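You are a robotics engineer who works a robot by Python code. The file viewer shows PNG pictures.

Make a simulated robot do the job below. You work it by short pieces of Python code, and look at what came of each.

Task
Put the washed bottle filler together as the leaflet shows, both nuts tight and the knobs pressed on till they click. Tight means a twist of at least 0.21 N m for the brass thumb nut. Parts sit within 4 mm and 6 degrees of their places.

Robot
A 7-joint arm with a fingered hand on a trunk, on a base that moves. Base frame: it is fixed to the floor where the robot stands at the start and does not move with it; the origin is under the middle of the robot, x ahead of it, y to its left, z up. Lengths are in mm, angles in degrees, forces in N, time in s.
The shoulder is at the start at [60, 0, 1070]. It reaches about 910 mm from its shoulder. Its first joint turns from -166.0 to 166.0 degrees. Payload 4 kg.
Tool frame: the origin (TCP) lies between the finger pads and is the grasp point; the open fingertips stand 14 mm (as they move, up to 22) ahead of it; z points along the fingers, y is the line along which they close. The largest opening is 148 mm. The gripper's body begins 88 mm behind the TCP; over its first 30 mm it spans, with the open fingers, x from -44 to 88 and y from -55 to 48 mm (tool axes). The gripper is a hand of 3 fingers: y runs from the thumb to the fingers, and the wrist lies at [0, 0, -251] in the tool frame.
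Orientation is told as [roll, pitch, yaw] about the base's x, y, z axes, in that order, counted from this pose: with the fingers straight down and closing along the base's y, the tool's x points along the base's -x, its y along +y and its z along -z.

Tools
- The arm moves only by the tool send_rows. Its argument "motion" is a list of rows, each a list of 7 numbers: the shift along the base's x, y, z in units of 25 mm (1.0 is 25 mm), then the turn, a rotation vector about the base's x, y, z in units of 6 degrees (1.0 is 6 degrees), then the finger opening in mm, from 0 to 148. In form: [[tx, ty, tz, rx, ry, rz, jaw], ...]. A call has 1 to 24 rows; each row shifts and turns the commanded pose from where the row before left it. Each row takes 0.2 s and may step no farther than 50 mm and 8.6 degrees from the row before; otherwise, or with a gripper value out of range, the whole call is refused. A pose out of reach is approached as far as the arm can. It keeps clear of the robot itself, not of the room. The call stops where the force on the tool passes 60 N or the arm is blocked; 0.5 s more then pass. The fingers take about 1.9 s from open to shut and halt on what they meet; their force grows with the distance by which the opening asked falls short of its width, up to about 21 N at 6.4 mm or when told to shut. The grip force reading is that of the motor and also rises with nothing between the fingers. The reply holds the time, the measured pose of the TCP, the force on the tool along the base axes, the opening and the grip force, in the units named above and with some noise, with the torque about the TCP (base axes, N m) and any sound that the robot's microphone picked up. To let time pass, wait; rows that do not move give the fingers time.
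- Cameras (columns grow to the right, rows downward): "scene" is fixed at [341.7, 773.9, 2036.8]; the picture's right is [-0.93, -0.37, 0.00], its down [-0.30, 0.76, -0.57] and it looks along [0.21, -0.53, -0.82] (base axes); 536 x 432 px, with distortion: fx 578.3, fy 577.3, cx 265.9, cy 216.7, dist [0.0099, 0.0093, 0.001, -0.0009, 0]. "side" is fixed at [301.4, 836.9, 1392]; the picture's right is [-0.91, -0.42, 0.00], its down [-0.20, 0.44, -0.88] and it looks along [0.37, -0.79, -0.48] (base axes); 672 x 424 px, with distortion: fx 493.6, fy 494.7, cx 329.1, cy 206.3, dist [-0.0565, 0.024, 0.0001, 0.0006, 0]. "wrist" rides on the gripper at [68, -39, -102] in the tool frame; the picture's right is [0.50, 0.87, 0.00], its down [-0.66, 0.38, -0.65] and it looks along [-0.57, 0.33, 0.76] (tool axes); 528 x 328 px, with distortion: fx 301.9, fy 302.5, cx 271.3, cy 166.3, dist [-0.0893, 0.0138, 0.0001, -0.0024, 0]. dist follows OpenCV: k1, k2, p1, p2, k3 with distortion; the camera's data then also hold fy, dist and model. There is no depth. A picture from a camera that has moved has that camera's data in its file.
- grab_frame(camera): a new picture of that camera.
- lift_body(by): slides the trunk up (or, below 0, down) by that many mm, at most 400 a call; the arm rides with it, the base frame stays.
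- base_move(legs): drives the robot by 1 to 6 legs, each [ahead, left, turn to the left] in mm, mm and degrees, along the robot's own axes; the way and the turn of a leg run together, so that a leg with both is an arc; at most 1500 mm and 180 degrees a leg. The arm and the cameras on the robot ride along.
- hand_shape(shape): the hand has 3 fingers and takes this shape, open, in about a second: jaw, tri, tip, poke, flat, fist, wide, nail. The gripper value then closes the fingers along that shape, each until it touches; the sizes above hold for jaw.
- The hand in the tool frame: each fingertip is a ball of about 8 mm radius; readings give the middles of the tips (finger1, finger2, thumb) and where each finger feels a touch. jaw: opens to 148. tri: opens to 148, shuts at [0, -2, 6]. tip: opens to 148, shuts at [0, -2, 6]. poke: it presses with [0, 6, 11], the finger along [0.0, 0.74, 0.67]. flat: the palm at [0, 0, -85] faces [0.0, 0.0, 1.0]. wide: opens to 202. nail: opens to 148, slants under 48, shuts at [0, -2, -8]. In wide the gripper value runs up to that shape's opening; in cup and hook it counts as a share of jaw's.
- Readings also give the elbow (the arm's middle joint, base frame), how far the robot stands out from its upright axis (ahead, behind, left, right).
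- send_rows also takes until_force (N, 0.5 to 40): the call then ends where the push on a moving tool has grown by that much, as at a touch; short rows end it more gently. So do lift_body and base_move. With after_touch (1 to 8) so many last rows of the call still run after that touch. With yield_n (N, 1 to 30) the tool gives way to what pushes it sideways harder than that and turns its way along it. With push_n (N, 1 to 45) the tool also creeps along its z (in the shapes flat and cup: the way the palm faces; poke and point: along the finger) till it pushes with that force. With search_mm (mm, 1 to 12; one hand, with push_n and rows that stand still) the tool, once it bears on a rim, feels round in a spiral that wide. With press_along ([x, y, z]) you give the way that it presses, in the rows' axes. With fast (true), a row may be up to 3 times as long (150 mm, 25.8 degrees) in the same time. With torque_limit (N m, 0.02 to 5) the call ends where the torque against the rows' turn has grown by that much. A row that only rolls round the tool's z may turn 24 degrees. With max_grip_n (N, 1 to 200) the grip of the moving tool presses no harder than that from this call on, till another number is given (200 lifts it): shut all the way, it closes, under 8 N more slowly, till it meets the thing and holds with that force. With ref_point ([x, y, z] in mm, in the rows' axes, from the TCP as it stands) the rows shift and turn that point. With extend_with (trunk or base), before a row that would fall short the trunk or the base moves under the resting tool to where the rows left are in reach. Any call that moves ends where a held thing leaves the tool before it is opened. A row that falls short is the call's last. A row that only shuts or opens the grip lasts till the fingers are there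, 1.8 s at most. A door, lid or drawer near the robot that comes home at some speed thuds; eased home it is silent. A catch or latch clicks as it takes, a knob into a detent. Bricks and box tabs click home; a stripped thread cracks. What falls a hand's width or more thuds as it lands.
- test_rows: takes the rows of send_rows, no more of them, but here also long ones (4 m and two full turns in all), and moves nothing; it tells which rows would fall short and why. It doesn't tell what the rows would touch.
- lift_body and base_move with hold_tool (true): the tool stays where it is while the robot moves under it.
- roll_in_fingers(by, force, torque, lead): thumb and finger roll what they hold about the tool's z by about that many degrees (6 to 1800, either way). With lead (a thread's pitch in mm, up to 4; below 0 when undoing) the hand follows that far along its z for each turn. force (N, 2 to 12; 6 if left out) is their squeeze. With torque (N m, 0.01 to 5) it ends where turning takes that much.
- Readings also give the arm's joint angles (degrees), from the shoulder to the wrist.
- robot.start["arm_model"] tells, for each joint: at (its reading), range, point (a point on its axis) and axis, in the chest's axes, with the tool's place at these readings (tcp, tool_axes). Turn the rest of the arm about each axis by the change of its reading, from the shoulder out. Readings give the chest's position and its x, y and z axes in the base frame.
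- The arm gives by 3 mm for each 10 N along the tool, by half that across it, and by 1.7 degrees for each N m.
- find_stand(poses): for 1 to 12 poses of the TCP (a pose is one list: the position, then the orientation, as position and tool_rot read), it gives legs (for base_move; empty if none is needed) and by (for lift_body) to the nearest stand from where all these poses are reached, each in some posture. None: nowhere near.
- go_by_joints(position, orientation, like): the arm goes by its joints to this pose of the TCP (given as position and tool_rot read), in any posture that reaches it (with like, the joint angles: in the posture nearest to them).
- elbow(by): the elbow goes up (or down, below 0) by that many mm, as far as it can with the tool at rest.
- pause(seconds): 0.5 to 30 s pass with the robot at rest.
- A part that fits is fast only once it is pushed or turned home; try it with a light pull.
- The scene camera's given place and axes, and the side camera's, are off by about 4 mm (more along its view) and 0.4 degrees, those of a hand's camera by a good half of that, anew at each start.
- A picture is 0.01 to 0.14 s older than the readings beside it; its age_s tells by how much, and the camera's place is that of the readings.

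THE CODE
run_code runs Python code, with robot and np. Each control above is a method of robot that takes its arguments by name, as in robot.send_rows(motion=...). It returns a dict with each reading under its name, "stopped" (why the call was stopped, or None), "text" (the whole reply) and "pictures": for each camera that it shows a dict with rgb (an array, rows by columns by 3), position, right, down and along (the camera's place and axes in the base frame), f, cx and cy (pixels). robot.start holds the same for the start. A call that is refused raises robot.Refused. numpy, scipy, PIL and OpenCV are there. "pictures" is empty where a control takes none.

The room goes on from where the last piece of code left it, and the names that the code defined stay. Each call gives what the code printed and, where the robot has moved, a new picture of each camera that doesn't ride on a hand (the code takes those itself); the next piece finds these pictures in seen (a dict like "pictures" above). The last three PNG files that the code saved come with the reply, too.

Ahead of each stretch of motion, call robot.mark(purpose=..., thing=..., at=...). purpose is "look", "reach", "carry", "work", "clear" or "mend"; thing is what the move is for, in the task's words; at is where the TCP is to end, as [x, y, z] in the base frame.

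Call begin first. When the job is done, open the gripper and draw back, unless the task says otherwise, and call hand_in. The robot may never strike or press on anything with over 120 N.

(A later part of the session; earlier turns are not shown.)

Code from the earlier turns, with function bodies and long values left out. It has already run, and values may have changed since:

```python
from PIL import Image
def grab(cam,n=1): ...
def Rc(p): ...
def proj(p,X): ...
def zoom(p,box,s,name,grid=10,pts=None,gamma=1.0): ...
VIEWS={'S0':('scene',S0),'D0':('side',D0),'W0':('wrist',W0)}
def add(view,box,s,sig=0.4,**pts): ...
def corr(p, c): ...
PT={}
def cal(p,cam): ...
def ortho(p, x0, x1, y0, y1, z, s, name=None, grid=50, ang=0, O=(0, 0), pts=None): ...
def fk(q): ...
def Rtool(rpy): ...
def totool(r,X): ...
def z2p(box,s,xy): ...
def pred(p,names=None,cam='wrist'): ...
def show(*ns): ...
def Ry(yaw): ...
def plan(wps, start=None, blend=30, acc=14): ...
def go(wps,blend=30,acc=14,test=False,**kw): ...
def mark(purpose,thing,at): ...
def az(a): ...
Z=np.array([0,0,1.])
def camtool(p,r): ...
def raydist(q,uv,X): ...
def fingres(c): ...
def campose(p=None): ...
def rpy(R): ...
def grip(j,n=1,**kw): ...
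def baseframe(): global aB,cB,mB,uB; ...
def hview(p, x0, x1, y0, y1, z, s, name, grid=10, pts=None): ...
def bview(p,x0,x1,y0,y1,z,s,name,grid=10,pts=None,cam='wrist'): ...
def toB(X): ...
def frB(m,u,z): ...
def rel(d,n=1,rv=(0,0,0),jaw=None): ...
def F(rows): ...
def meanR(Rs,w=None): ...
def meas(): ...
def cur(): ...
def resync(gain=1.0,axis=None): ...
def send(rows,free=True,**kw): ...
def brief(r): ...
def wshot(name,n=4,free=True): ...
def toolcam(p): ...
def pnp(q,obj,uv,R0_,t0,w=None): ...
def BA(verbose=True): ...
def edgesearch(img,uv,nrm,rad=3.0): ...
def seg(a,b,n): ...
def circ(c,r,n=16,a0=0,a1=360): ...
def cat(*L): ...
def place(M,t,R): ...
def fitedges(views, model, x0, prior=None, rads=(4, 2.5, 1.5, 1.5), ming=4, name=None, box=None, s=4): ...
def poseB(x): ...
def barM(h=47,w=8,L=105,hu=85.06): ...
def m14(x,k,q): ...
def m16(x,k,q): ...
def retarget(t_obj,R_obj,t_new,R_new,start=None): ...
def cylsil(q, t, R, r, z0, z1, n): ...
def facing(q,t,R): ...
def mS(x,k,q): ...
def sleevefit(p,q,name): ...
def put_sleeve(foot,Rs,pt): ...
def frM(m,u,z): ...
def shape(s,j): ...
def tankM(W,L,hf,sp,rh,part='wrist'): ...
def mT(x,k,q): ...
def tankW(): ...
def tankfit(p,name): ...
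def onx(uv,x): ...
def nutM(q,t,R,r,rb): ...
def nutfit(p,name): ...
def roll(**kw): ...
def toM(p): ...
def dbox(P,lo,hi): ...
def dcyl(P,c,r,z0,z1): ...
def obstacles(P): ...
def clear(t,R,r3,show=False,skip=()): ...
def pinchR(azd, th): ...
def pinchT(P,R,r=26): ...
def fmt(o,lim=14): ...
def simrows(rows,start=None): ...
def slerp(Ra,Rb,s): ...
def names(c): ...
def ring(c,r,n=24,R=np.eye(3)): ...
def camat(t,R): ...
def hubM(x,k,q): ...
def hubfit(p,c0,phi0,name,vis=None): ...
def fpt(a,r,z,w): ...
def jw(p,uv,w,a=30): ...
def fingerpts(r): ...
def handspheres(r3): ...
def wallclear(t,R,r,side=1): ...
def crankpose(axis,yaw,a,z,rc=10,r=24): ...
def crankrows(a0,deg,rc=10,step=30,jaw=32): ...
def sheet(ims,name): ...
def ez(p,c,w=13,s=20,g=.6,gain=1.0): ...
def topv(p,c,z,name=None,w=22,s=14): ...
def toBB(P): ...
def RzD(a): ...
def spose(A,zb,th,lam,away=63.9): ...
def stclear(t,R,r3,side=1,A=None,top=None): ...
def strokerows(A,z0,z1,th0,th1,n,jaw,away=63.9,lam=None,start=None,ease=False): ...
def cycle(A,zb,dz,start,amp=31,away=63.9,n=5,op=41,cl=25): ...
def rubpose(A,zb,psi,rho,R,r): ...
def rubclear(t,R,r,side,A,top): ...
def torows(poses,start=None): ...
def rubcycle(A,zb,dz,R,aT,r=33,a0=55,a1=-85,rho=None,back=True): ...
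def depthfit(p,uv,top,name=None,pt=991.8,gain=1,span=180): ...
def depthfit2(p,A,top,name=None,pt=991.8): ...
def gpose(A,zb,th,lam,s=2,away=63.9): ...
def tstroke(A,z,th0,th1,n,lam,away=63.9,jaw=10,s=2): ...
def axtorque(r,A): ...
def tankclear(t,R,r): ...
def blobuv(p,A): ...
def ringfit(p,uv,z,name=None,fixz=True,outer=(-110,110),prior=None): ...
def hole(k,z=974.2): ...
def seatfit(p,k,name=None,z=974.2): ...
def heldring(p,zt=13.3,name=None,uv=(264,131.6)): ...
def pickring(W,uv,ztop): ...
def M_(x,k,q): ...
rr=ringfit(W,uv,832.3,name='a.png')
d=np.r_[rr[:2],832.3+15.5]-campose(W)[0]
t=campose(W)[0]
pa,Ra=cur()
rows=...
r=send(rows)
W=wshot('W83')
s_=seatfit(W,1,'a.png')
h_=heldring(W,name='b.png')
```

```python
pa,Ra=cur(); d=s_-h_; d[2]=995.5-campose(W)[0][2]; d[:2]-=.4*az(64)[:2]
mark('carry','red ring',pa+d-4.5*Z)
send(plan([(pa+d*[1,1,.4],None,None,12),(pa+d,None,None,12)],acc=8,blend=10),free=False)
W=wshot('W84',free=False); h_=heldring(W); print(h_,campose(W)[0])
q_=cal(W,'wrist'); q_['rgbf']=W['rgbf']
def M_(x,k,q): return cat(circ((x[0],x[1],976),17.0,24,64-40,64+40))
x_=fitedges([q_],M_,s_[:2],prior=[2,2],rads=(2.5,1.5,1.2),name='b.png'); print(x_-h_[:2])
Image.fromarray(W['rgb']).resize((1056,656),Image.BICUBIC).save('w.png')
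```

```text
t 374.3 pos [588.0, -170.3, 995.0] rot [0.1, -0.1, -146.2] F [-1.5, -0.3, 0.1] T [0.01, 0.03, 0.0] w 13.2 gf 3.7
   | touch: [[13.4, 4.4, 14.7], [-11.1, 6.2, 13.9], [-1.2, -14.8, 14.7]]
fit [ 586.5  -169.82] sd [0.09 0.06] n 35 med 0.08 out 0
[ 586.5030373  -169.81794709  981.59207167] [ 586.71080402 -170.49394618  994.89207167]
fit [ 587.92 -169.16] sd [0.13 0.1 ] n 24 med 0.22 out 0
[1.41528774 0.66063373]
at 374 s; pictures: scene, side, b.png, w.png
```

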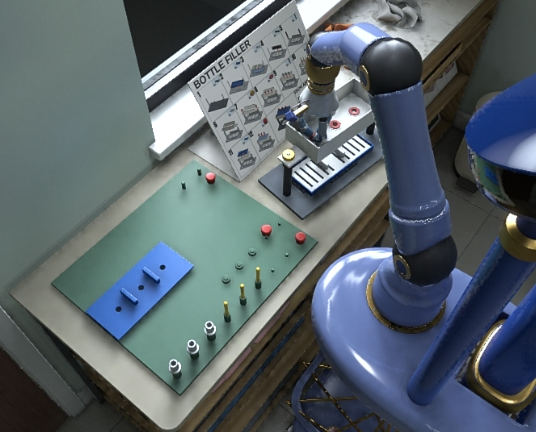

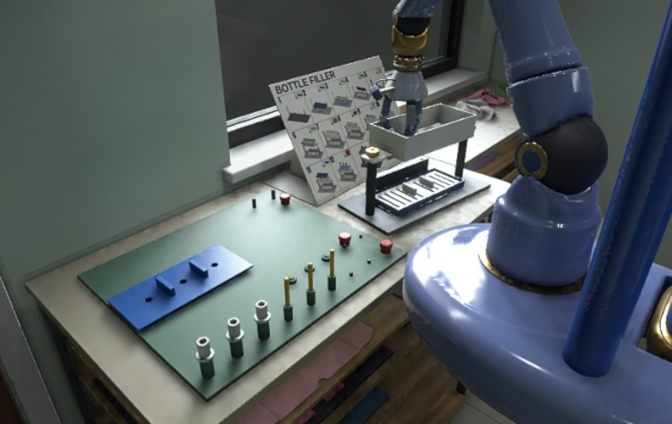

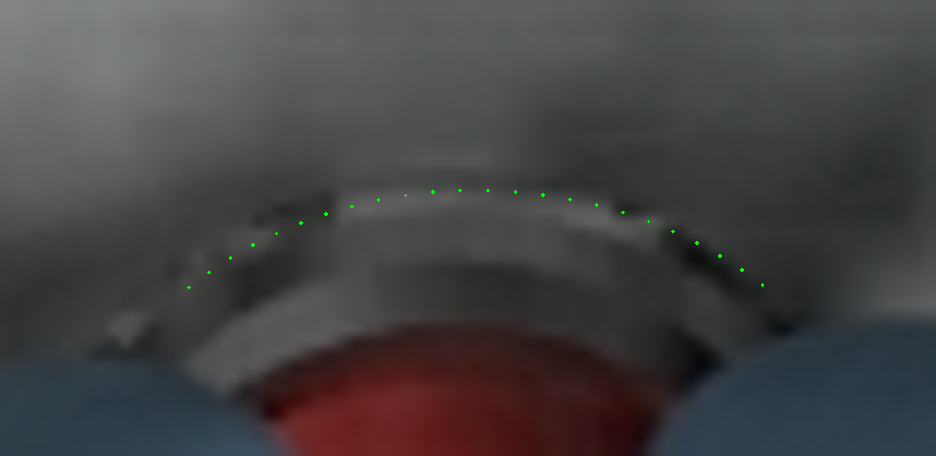

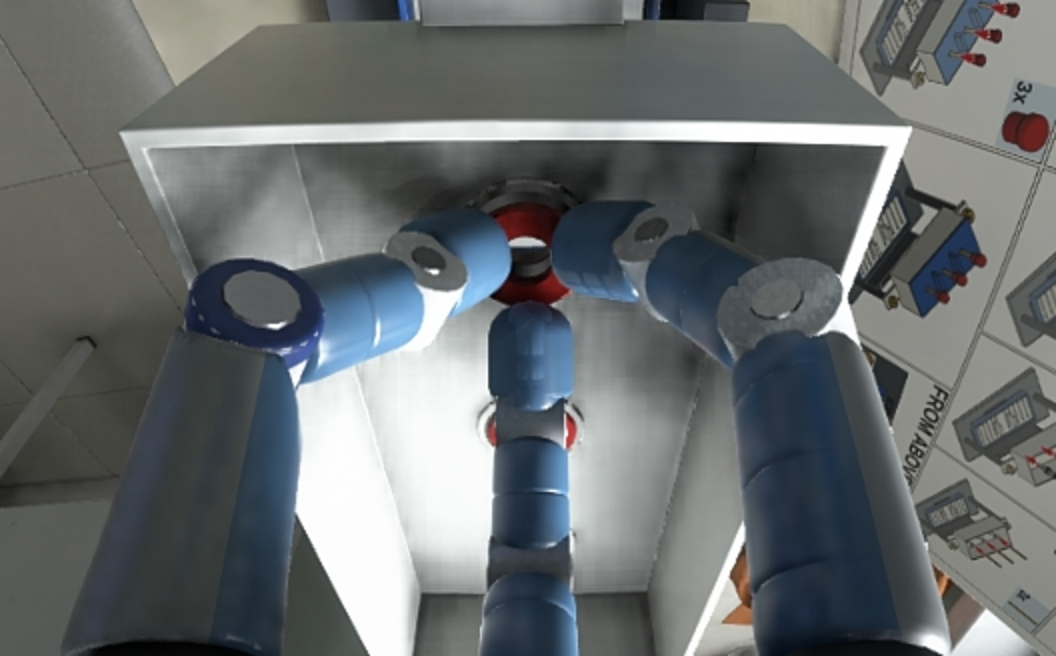

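```python
r=send(rel([1.15,.55,-1.6],1)+rel([0,0,-5.4],4),until_force=1.5); print(r['stopped'],r['touch'])
p=np.array(r['position'])
W=wshot('W85',free=False); Image.fromarray(W['rgb']).resize((1056,656),Image.BICUBIC).save('a.png'); print(campose(W)[0])
if r['stopped'] and campose(W)[0][2]<992.0:
    pa,Ra=cur(); mark('clear','red ring',pa+40*Z)
    grip(19,2); r=send(plan([(pa+42*Z,None,None,20)],acc=8))
    W=wshot('W86'); Image.fromarray(W['rgb']).resize((1056,656),Image.BICUBIC).save('w.png')
```

```text
t 375.8 pos [588.8, -169.9, 991.3] rot [0.1, -0.1, -146.2] F [0.1, -0.6, 0.6] T [-0.02, 0.01, 0.01] w 13.4 gf 3.4
   | touch: [[11.9, 4.9, 13.8], [-12.3, 6.0, 13.5], [-0.6, -15.2, 14.2]]
   | stopped in row 5: the force on the tool changed by as much as was asked; the commanded pose now lies on the row's line, as far along as the tool got
stopped in row 5: the force on the tool changed by as much as was asked; the commanded pose now lies on the row's line, as far along as the tool got [[11.9, 4.9, 13.8], [-12.3, 6.0, 13.5], [-0.6, -15.2, 14.2]]
[ 588.71712288 -170.6172463   991.90770211]
t 376.7 pos [588.8, -169.9, 991.1] rot [0.1, -0.1, -146.2] F [0.2, -0.5, -0.2] T [0.0, 0.01, 0.01] w 20.4 gf 0.1
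   | mean force: [0.13, -0.13, 0.01]
   tips [[15.4, 9.1, 5.8], [-14.2, 8.8, 6.1], [0.5, -18.4, 6.2]]
t 377.8 pos [587.1, -170.1, 1033.7] rot [0.2, -0.1, -146.2] F [-0.3, 0.1, -0.3] T [-0.02, -0.01, 0.01] w 20.3 gf 0.2
   track err [-1.6 -0.2  0.6] [ 0.17 -0.03 -0.1 ]
at 378 s; pictures: scene, side, a.png, w.png
```

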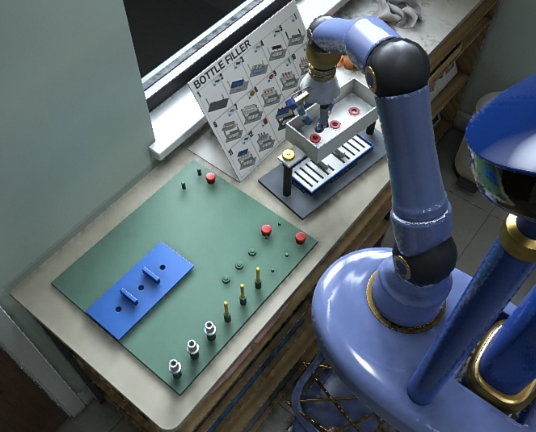

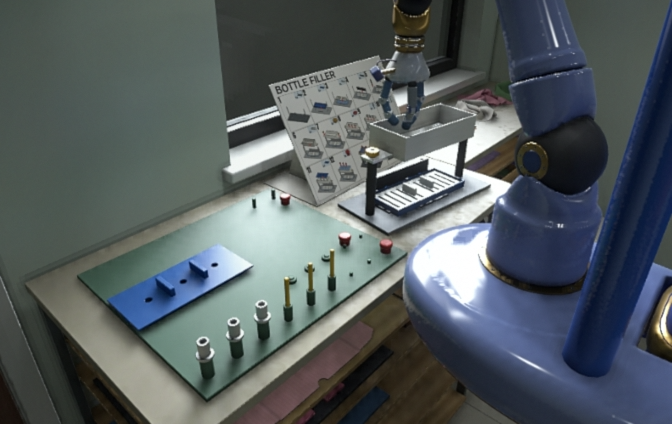

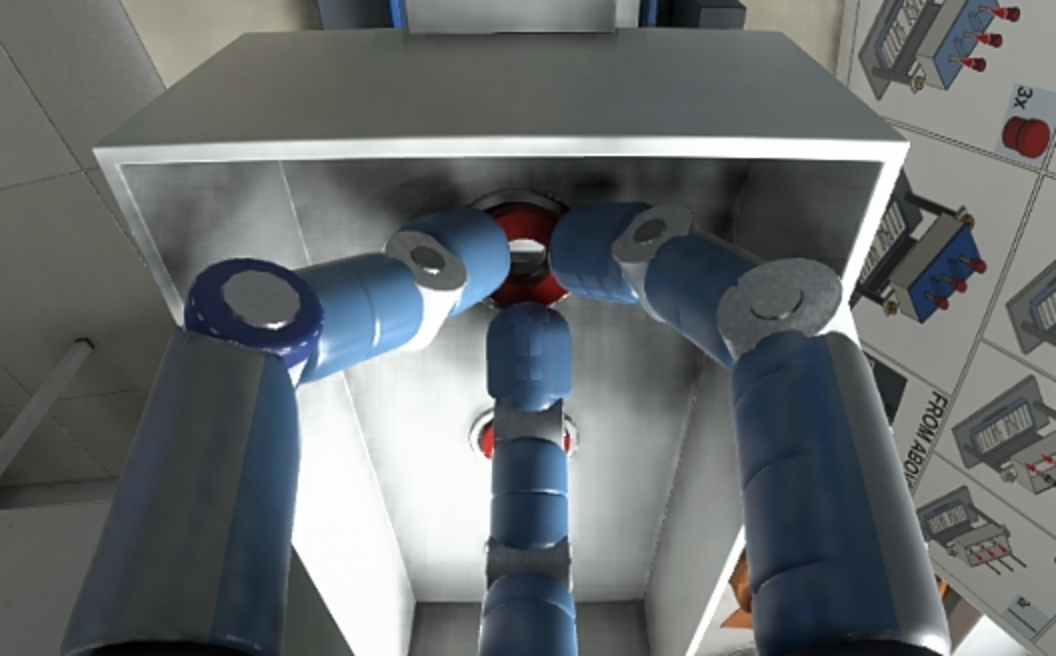

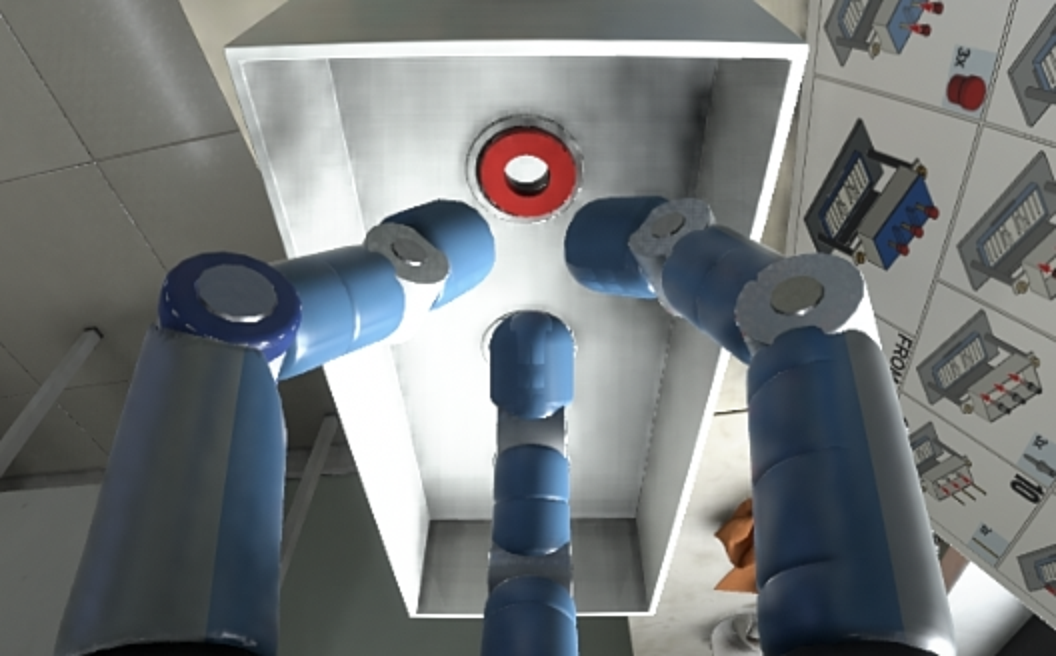

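```python
q_=cal(W,'wrist'); uv=proj(q_,hole(1,978))[0]
rr=ringfit(W,uv,978.2,name='a.png'); q_['rgbf']=W['rgbf']
def M_(x,k,q): return cat(circ((x[0],x[1],976),17.0,36,64-150,64+150))
x_=fitedges([q_],M_,s_[:2],prior=[2,2],rads=(2.5,1.5,1.2)); print(rr,x_)
S=grab('side',8); C=grab('scene',8); Sq=cal(S,'side'); Cq=cal(C,'scene')
zoom(S,(185,240,345,390),7,'b.png')
zoom(S,(265,50,410,210),6,'w.png',grid=0)
```

```text
fit [ 587.1  -169.31    6.62   13.82] sd [0.08 0.08 0.06 0.12] n 42 med 0.19 out 0
fit [ 587.16 -168.22] sd [0.08 0.07] n 36 med 0.23 out 3
[ 587.09805383 -169.30746017  978.2       ] [ 587.1601715  -168.22460983]
at 378 s; pictures: a.png, b.png, w.png
```

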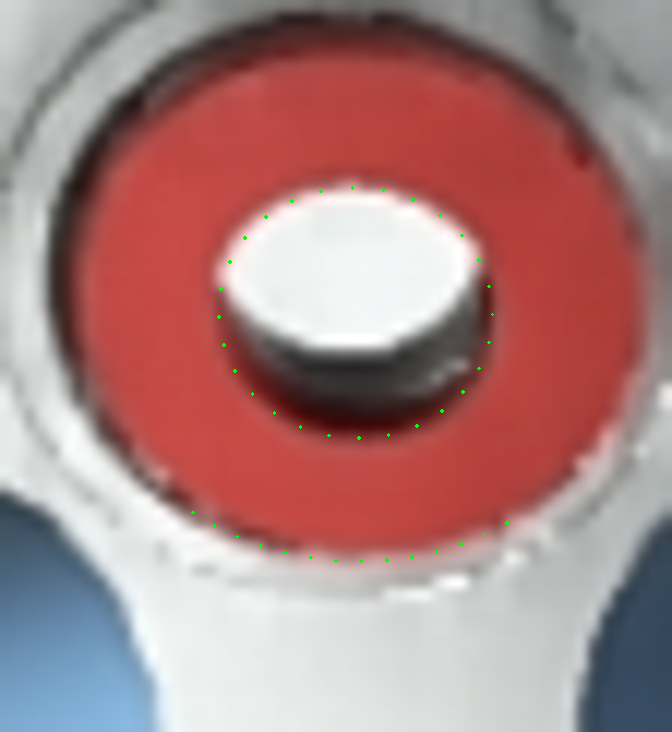

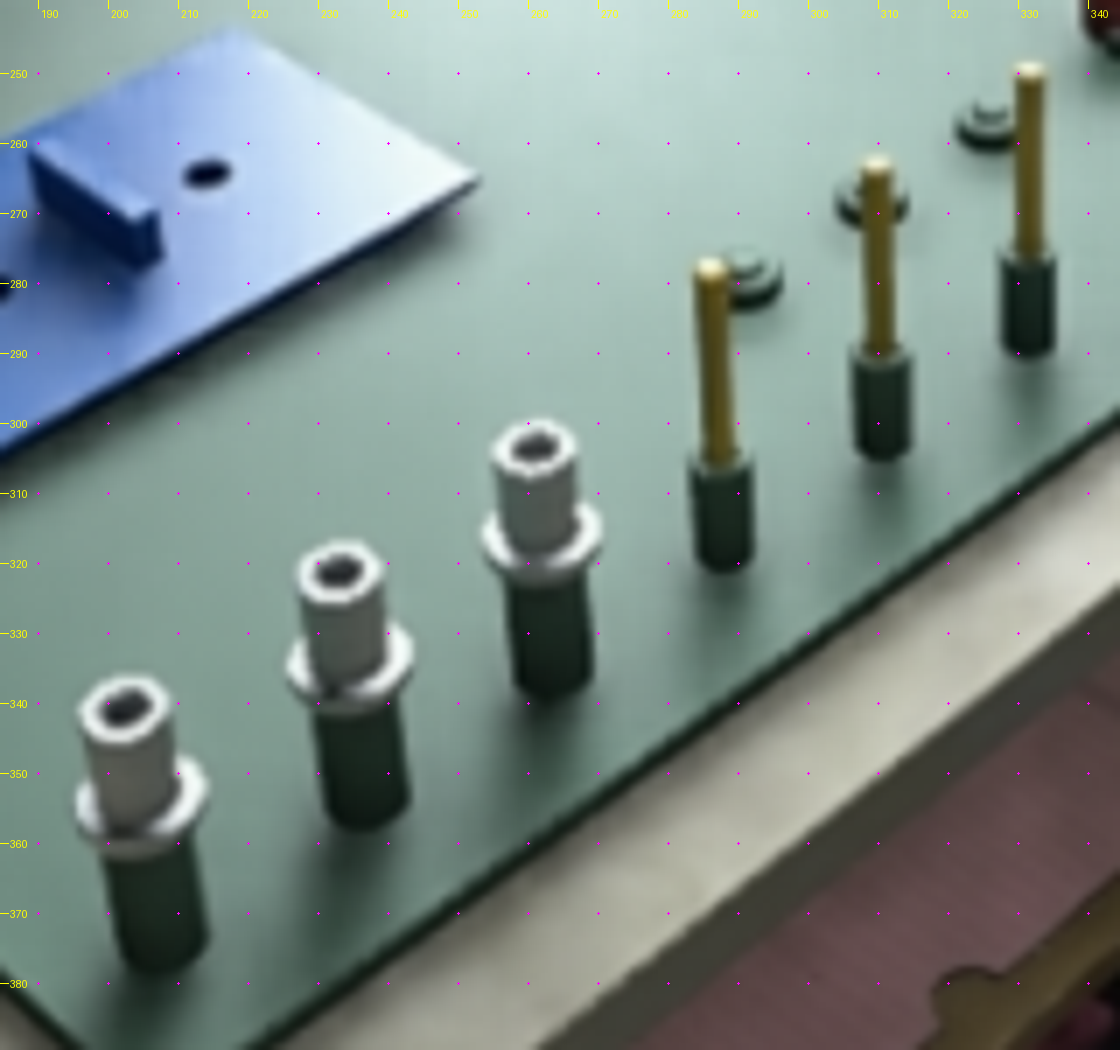

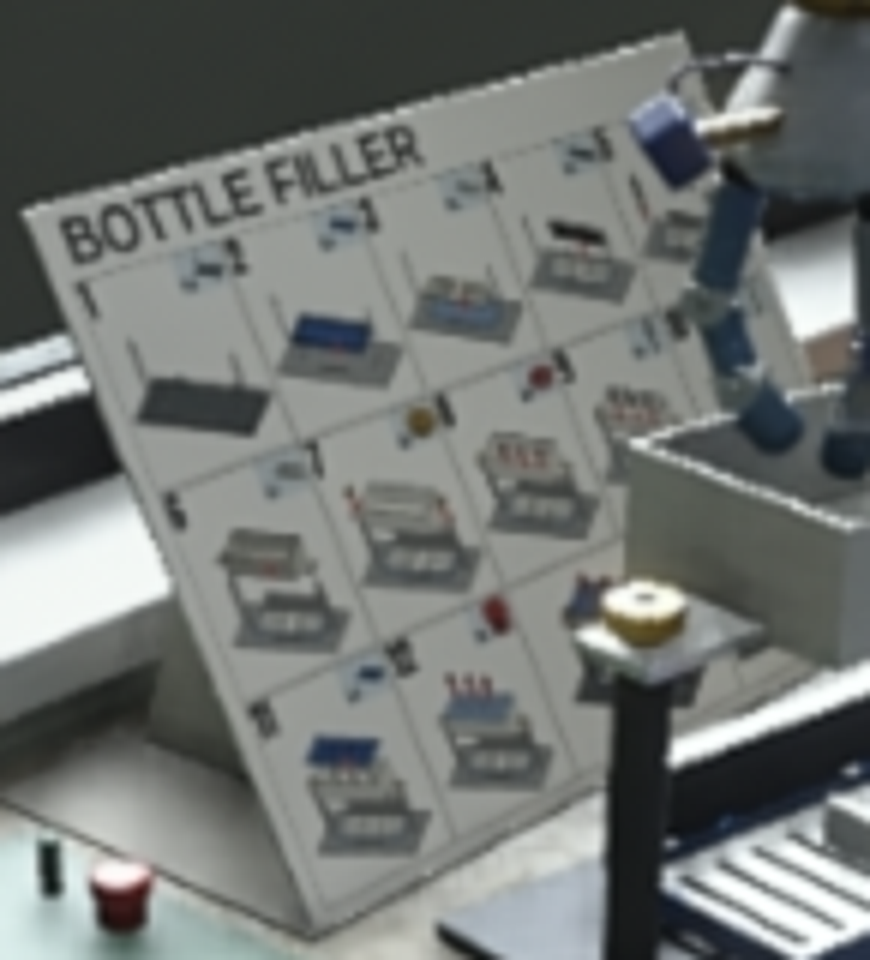

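```python
Sq['rgbf']=S['rgbf']; Cq['rgbf']=C['rgbf']
I3=np.eye(3)
def camaz(q,c): d=q['position']-c; return np.degrees(np.arctan2(d[1],d[0]))
def MN(x,k,q):
    L=[]
    for i in range(3):
        c=np.r_[x[2*i:2*i+2],0]; a=camaz(q,c); zt,rt,rb,zf,rf,zfb=x[6:12]
        L+=[circ(c+[0,0,zt],rt,16),circ(c+[0,0,zt],rb,10),circ(c+[0,0,zf],rf,12,a-110,a+110),circ(c+[0,0,zf],rt,7,a+30,a+80),circ(c+[0,0,zf],rt,7,a-80,a-30),circ(c+[0,0,zfb],rf,7,a-50,a+50)]
    return cat(*L)
x0=[*PT['noz1'][:2],*PT['noz2'][:2],*PT['noz3'][:2],895.8,9,4.5,870,13.5,866]
xN=fitedges([Sq,Cq],MN,x0,prior=[2]*6+[1.5,1,1,3,1,3],rads=(2,1.5,1.2,1),name='a.png')
# leaflet close-ups from earlier wrist views
for nm in ['W83','W86','W84']:
    pass
ims=[zoom(VIEWS['W86'][1],(400,0,528,328),4,None,grid=0).rotate(90,expand=True)]
sheet(ims,'b.png')
```

```text
fit [641.69 344.09 657.73 395.57 673.83 447.12 894.93   8.21   4.67 871.63  12.83 871.52] sd [0.17 0.22 0.17 0.2  0.18 0.19 0.26 0.09 0.12 0.27 0.11 0.32] n 354 med 0.18 out 12
at 378 s; pictures: a.png, b.png
```

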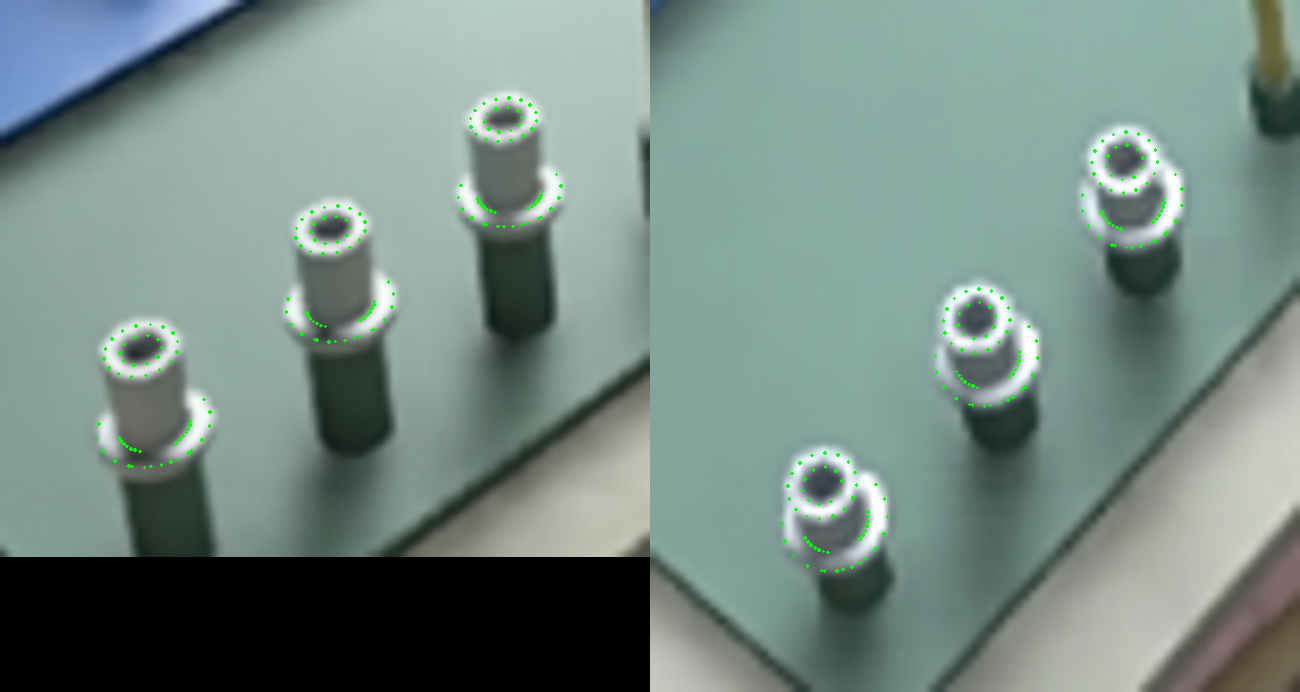

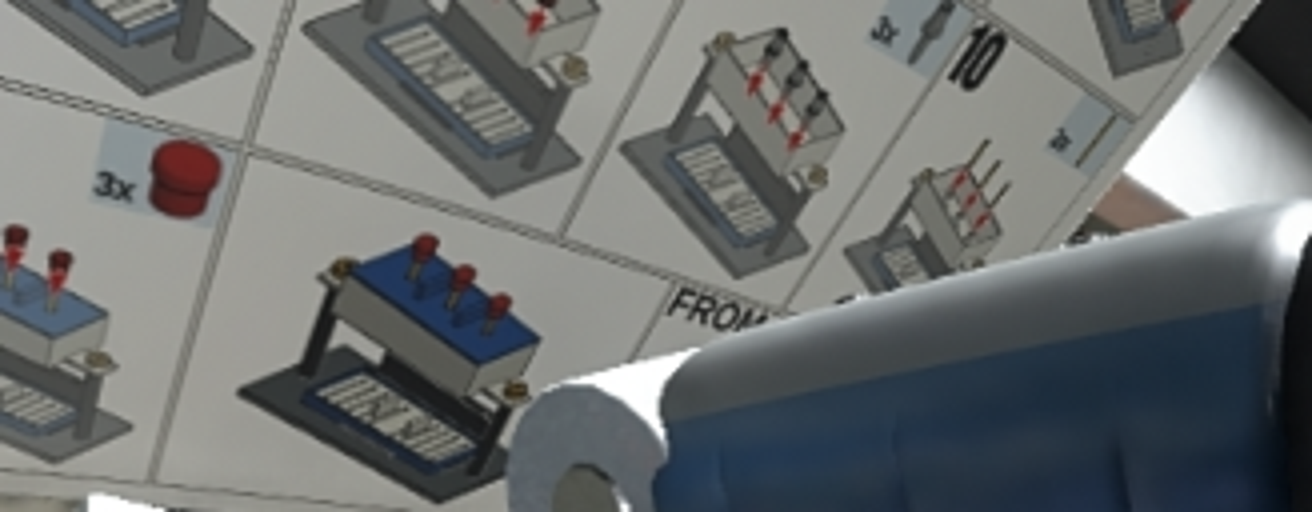

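```python
NZ=[np.r_[xN[2*i:2*i+2],895.2] for i in range(3)]
RD=[PT['rod1'].copy(),PT['rod2'].copy(),PT['rod3'].copy()]
LEFT={'n0':(NZ[0],8.8),'n1':(NZ[1],8.8),'n2':(NZ[2],8.8),'r0':(RD[0],4.2),'r1':(RD[1],4.2),'r2':(RD[2],4.2)}
def partclear(t,R,r,skip=(),hang=None):
    S_,L_=handspheres([r]*3); P=t+S_[:,:3]@R.T; rad=S_[:,3]
    if hang is not None:
        zz=np.linspace(5,hang[0]-hang[1],12); P=np.vstack([P,t+np.outer(zz,R[:,2])]); rad=np.r_[rad,[hang[1]]*12]
    out={k:round(float((dcyl(P,c[:2],rr_,800,c[2])-rad).min()),1) for k,(c,rr_) in LEFT.items() if k not in skip}
    B=toBB(P); out['tank']=round(float((dbox(B,(-55.2,-120.2,960),(54.2,119.2,1023))-rad).min()),1)
    out['post']=round(float((dcyl(P,(627.3,-88.1),22,800,993)-rad).min()),1)
    k=min(out,key=out.get); return k,out[k]
def show(rows,r,**kw):
    for p,R,j in simrows(rows): print(p.round(0),rpy(R)[2].round(0),round(j),partclear(p,R,r,**kw))
    print(len(rows),robot.test_rows(motion=F(rows)[:24])['text'])
pa,Ra=cur(); hov=NZ[2]+[0,0,38]
rows=plan([(np.r_[pa[:2],1066],None,None,25),(np.array([610,-40,1062.]),-156,22,46),(hov+[0,-60,65],-203,26,46),(hov+[0,0,25],-206,26,35),(hov,-206,26,22)],acc=11)
show(rows,21)
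print(partclear(NZ[2]-[0,0,4],Ry(-206),21,skip=('n2',)))
```

```text
[ 588. -170. 1045.] -146.0 19 ('tank', 6.9)
[ 589. -163. 1064.] -147.0 19 ('tank', 25.7)
[ 595. -132. 1065.] -149.0 20 ('tank', 26.3)
[ 602.  -90. 1064.] -152.0 21 ('tank', 25.7)
[ 609.  -46. 1062.] -156.0 22 ('tank', 49.4)
[ 616.   -2. 1056.] -160.0 22 ('post', 68.4)
[ 622.   43. 1050.] -165.0 23 ('post', 99.7)
[ 629.   87. 1043.] -170.0 23 ('post', 134.6)
[ 636.  131. 1036.] -175.0 24 ('r0', 117.0)
[ 642.  175. 1030.] -180.0 24 ('r0', 105.1)
[ 649.  219. 1023.] 175.0 24 ('r1', 98.0)
[ 655.  263. 1017.] 171.0 25 ('r1', 90.9)
[ 662.  308. 1010.] 166.0 25 ('r2', 82.0)
[ 669.  352. 1003.] 161.0 26 ('r2', 91.0)
[673. 389. 994.] 157.0 26 ('n1', 83.3)
[674. 419. 977.] 155.0 26 ('n2', 66.4)
[674. 442. 960.] 154.0 26 ('n2', 50.3)
[674. 447. 942.] 154.0 26 ('n2', 34.0)
[674. 447. 933.] 154.0 26 ('n2', 25.8)
19 every row is in reach
fingertips at the last pose, as now bent (base frame): [[683.0, 433.0, 927.0], [657.0, 446.0, 927.0], [681.0, 463.0, 927.0]]
('n1', 24.5)
at 378 s; pictures: scene, side
```

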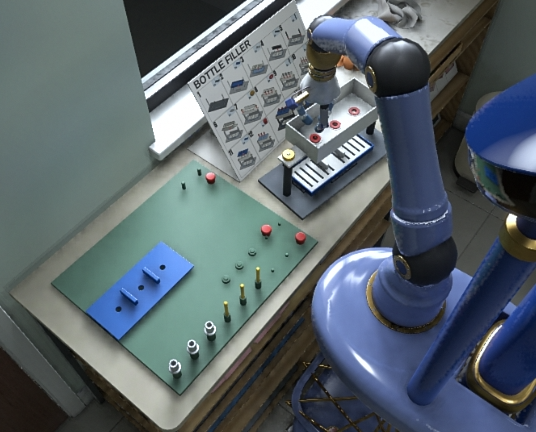

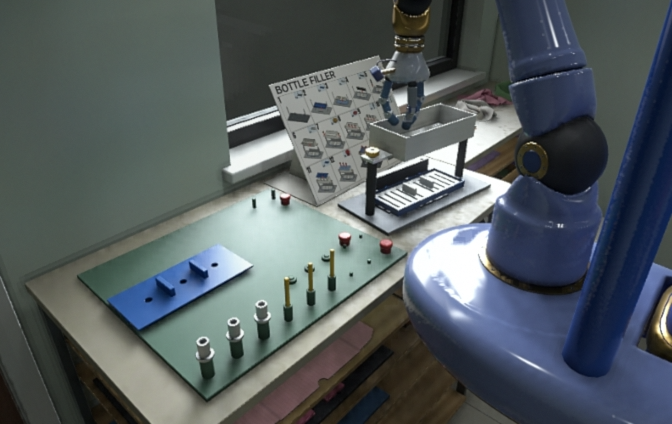

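```python
mark('reach','nozzle',NZ[2]-[0,0,4])
r=send(rows)
def nozfit(W,c0,name=None,dims=None,freez=False):
    q=cal(W,'wrist'); q['rgbf']=W['rgbf']; a=camaz(q,c0)
    def M(x,k,q):
        c=np.r_[x[:2],0]; zt,rt,rb,zf,rf=x[2:]
        return cat(circ(c+[0,0,zt],rt,20),circ(c+[0,0,zt],rb,16),circ(c+[0,0,zt-zf],rf,20,a-85,a+85),place(cylsil(q,c,I3,rt,zt-zf+2,zt-4,6),c,I3))
    return fitedges([q],M,[*c0[:2],c0[2],*(dims if dims is not None else (8.5,4.5,23.5,12.8))],prior=[3,3,.7 if freez else .01]+([.6,.6,1.5,.6] if dims is None else [.01]*4),rads=(3,2,1.5,1.2),name=name)
W=wshot('W87'); xx=nozfit(W,NZ[2],'a.png'); print(campose(W)[0])
Image.fromarray(W['rgb']).resize((1056,656),Image.BICUBIC).save('w.png')
```

```text
t 382.0 pos [672.6, 447.6, 933.2] rot [0.0, 0.2, 154.1] F [0.9, -0.7, -0.1] T [-0.05, 0.0, -0.01] w 25.8 gf 0.0
   track err [-0.7  0.  -0.3] [0.05 0.23 0.14]
fit [674.26 445.8  895.2    8.76   5.85  24.57  12.84] sd [0.08 0.05 0.01 0.07 0.07 0.48 0.11] n 68 med 0.28 out 0
[673.28893415 447.1501776  932.9928442 ]
at 382 s; pictures: scene, side, a.png, w.png
```

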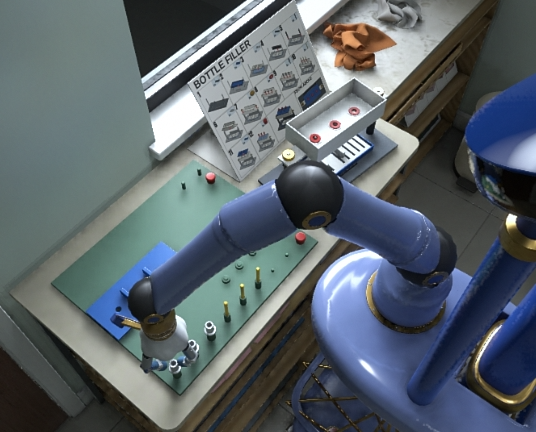

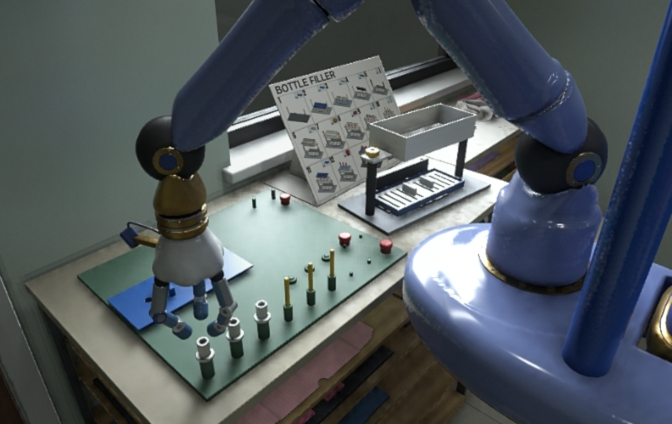

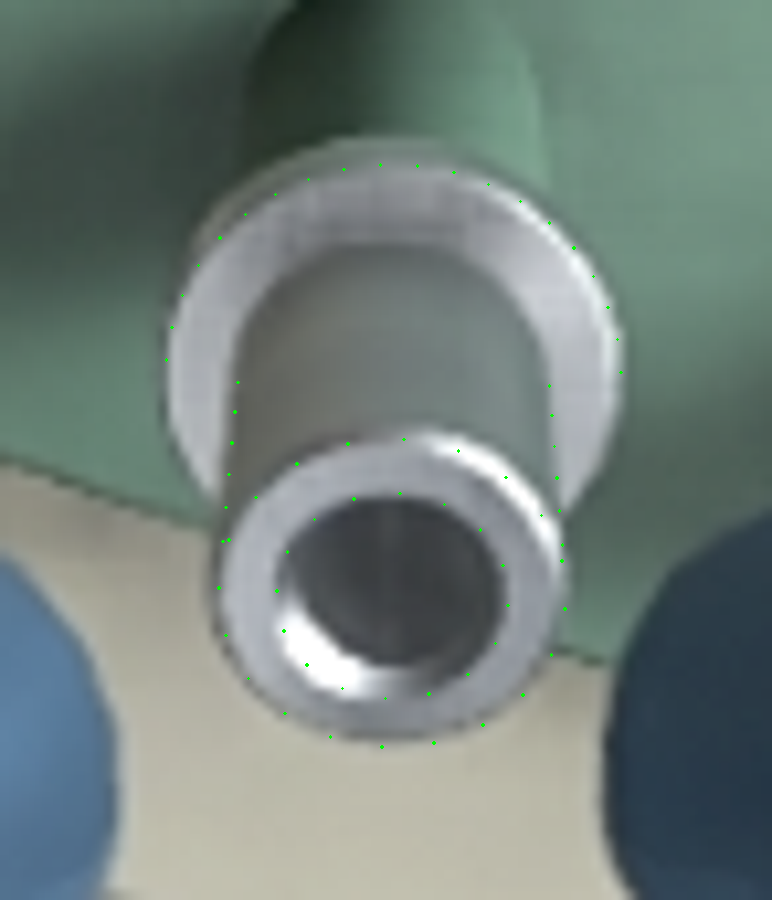

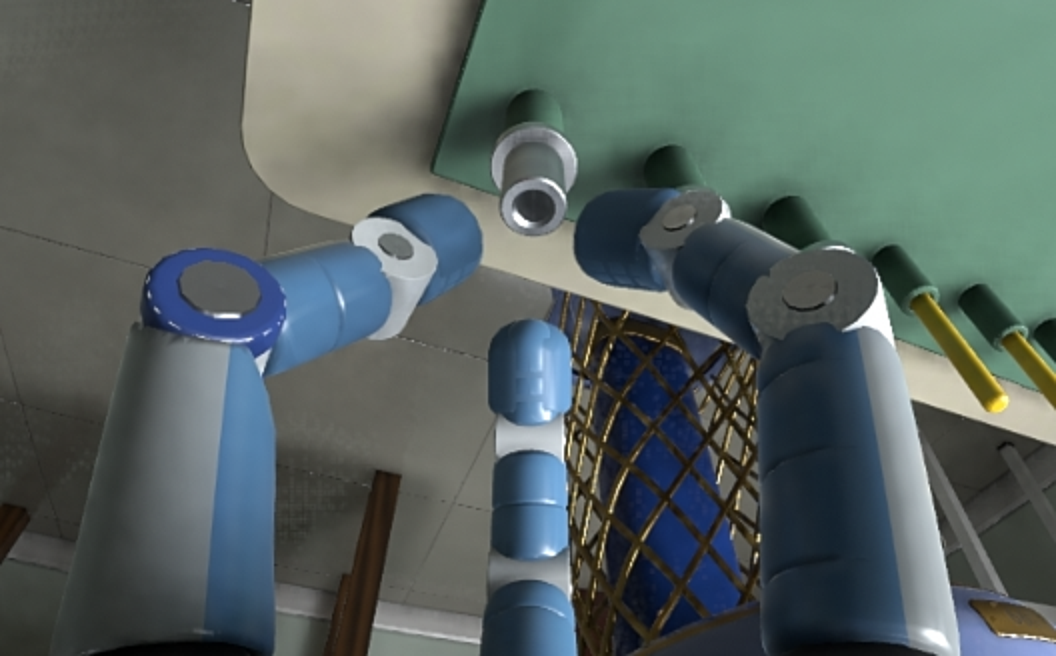

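```python
NDIM=(8.85,5.85,24.5,12.85)
d=np.r_[xx[:2],891.0]-campose(W)[0]; d[:2]-=.5*az(4)[:2]
pa,Ra=cur(); mark('reach','nozzle',pa+d)
send(plan([(pa+d,None,24,16)],acc=9),free=False)
r=grip(2,3,max_grip_n=6); print(r['touch'],r['grip_width'],r['ft_force'])
W=wshot('W88',free=False); xx=nozfit(W,np.r_[xx[:2],895.2],'a.png',dims=NDIM,freez=True); print(xx[:3]-campose(W)[0])
Image.fromarray(W['rgb']).resize((1056,656),Image.BICUBIC).save('w.png')
```

```text
t 383.2 pos [675.4, 446.6, 889.7] rot [0.0, 0.2, 154.2] F [0.2, 0.4, 0.0] T [-0.01, 0.0, -0.05] w 26.1 gf 0.0
t 384.5 pos [675.4, 446.5, 889.8] rot [0.0, 0.2, 154.2] F [0.2, -0.2, 0.1] T [0.0, 0.0, -0.01] w 16.2 gf 5.5
   | mean force: [-0.11, 0.01, 0.38]
   | touch: [[8.5, 3.8, 5.4], [-7.4, 5.0, 6.0], [0.0, -9.3, 5.2]]
   tips [[12.9, 6.3, 4.1], [-12.4, 7.1, 4.8], [-0.9, -14.8, 4.8]]
[[8.5, 3.8, 5.4], [-7.4, 5.0, 6.0], [0.0, -9.3, 5.2]] 16.2 [0.2, -0.2, 0.1]
fit [673.42 445.94 893.52   8.85   5.85  24.5   12.85] sd [0.28 0.06 0.38 0.01 0.01 0.01 0.01] n 55 med 0.32 out 2
[-1.38653374 -0.48814251  2.81615473]
at 385 s; pictures: scene, side, a.png, w.png
```

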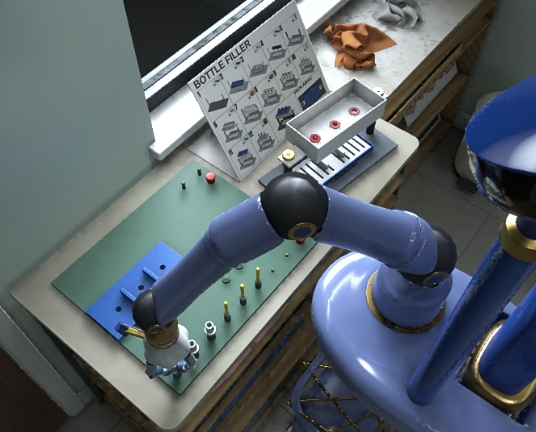

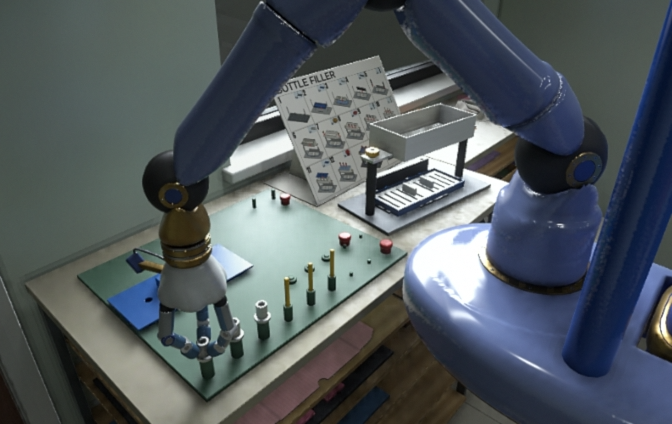

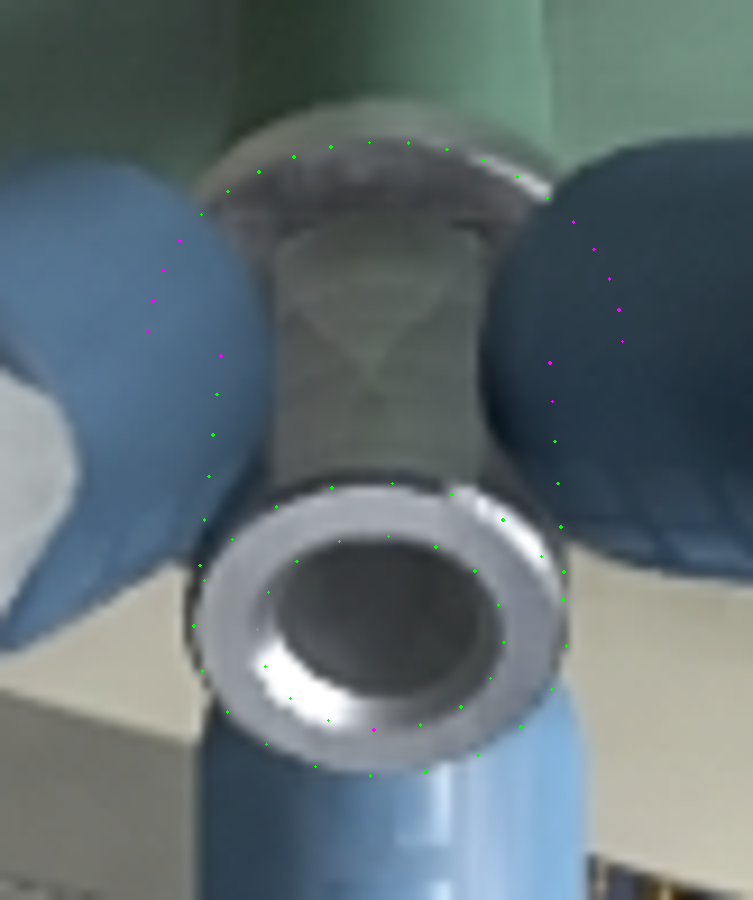

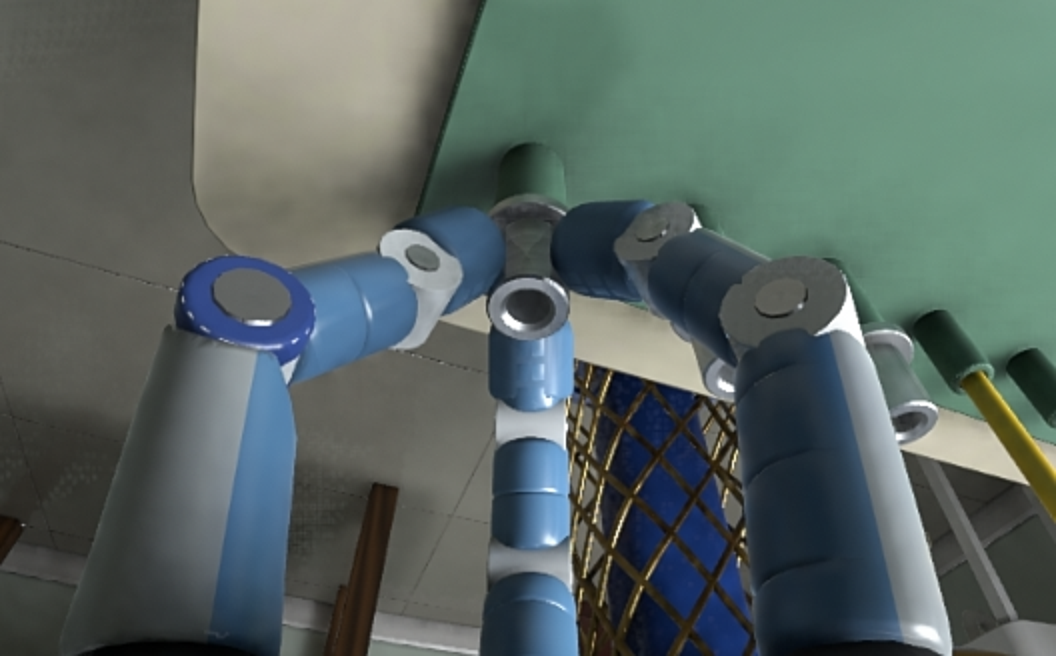

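```python
pa,Ra=cur(); mark('carry','nozzle',hole(-1,1001))
r=send(plan([(pa+62*Z,None,None,18)],acc=8)); print(r['touch'],r['grip_width'])
W=wshot('W89'); S=grab('side',8); C=grab('scene',8); Sq=cal(S,'side'); Cq=cal(C,'scene'); Sq['rgbf']=S['rgbf']; Cq['rgbf']=C['rgbf']
t,R=campose(W); uv=proj(Sq,t-25*Z)[0].round().astype(int)
zoom(S,(uv[0]-35,uv[1]-35,uv[0]+35,uv[1]+45),11,'a.png',grid=5)
zoom(W,(225,55,305,180),7,'w.png',gamma=.8)
```

```text
t 385.9 pos [675.7, 445.9, 952.2] rot [-0.1, 0.3, 154.2] F [0.3, 0.0, -2.6] T [-0.02, -0.01, -0.02] w 15.8 gf 6.1
   | touch: [[7.7, 4.1, 4.9], [-7.1, 3.5, 5.9], [-0.1, -9.2, 5.2]]
   track err [ 0.9 -0.4 -0.6] [-0.1   0.2   0.12]
[[7.7, 4.1, 4.9], [-7.1, 3.5, 5.9], [-0.1, -9.2, 5.2]] 15.8
at 386 s; pictures: scene, side, a.png, w.png
```

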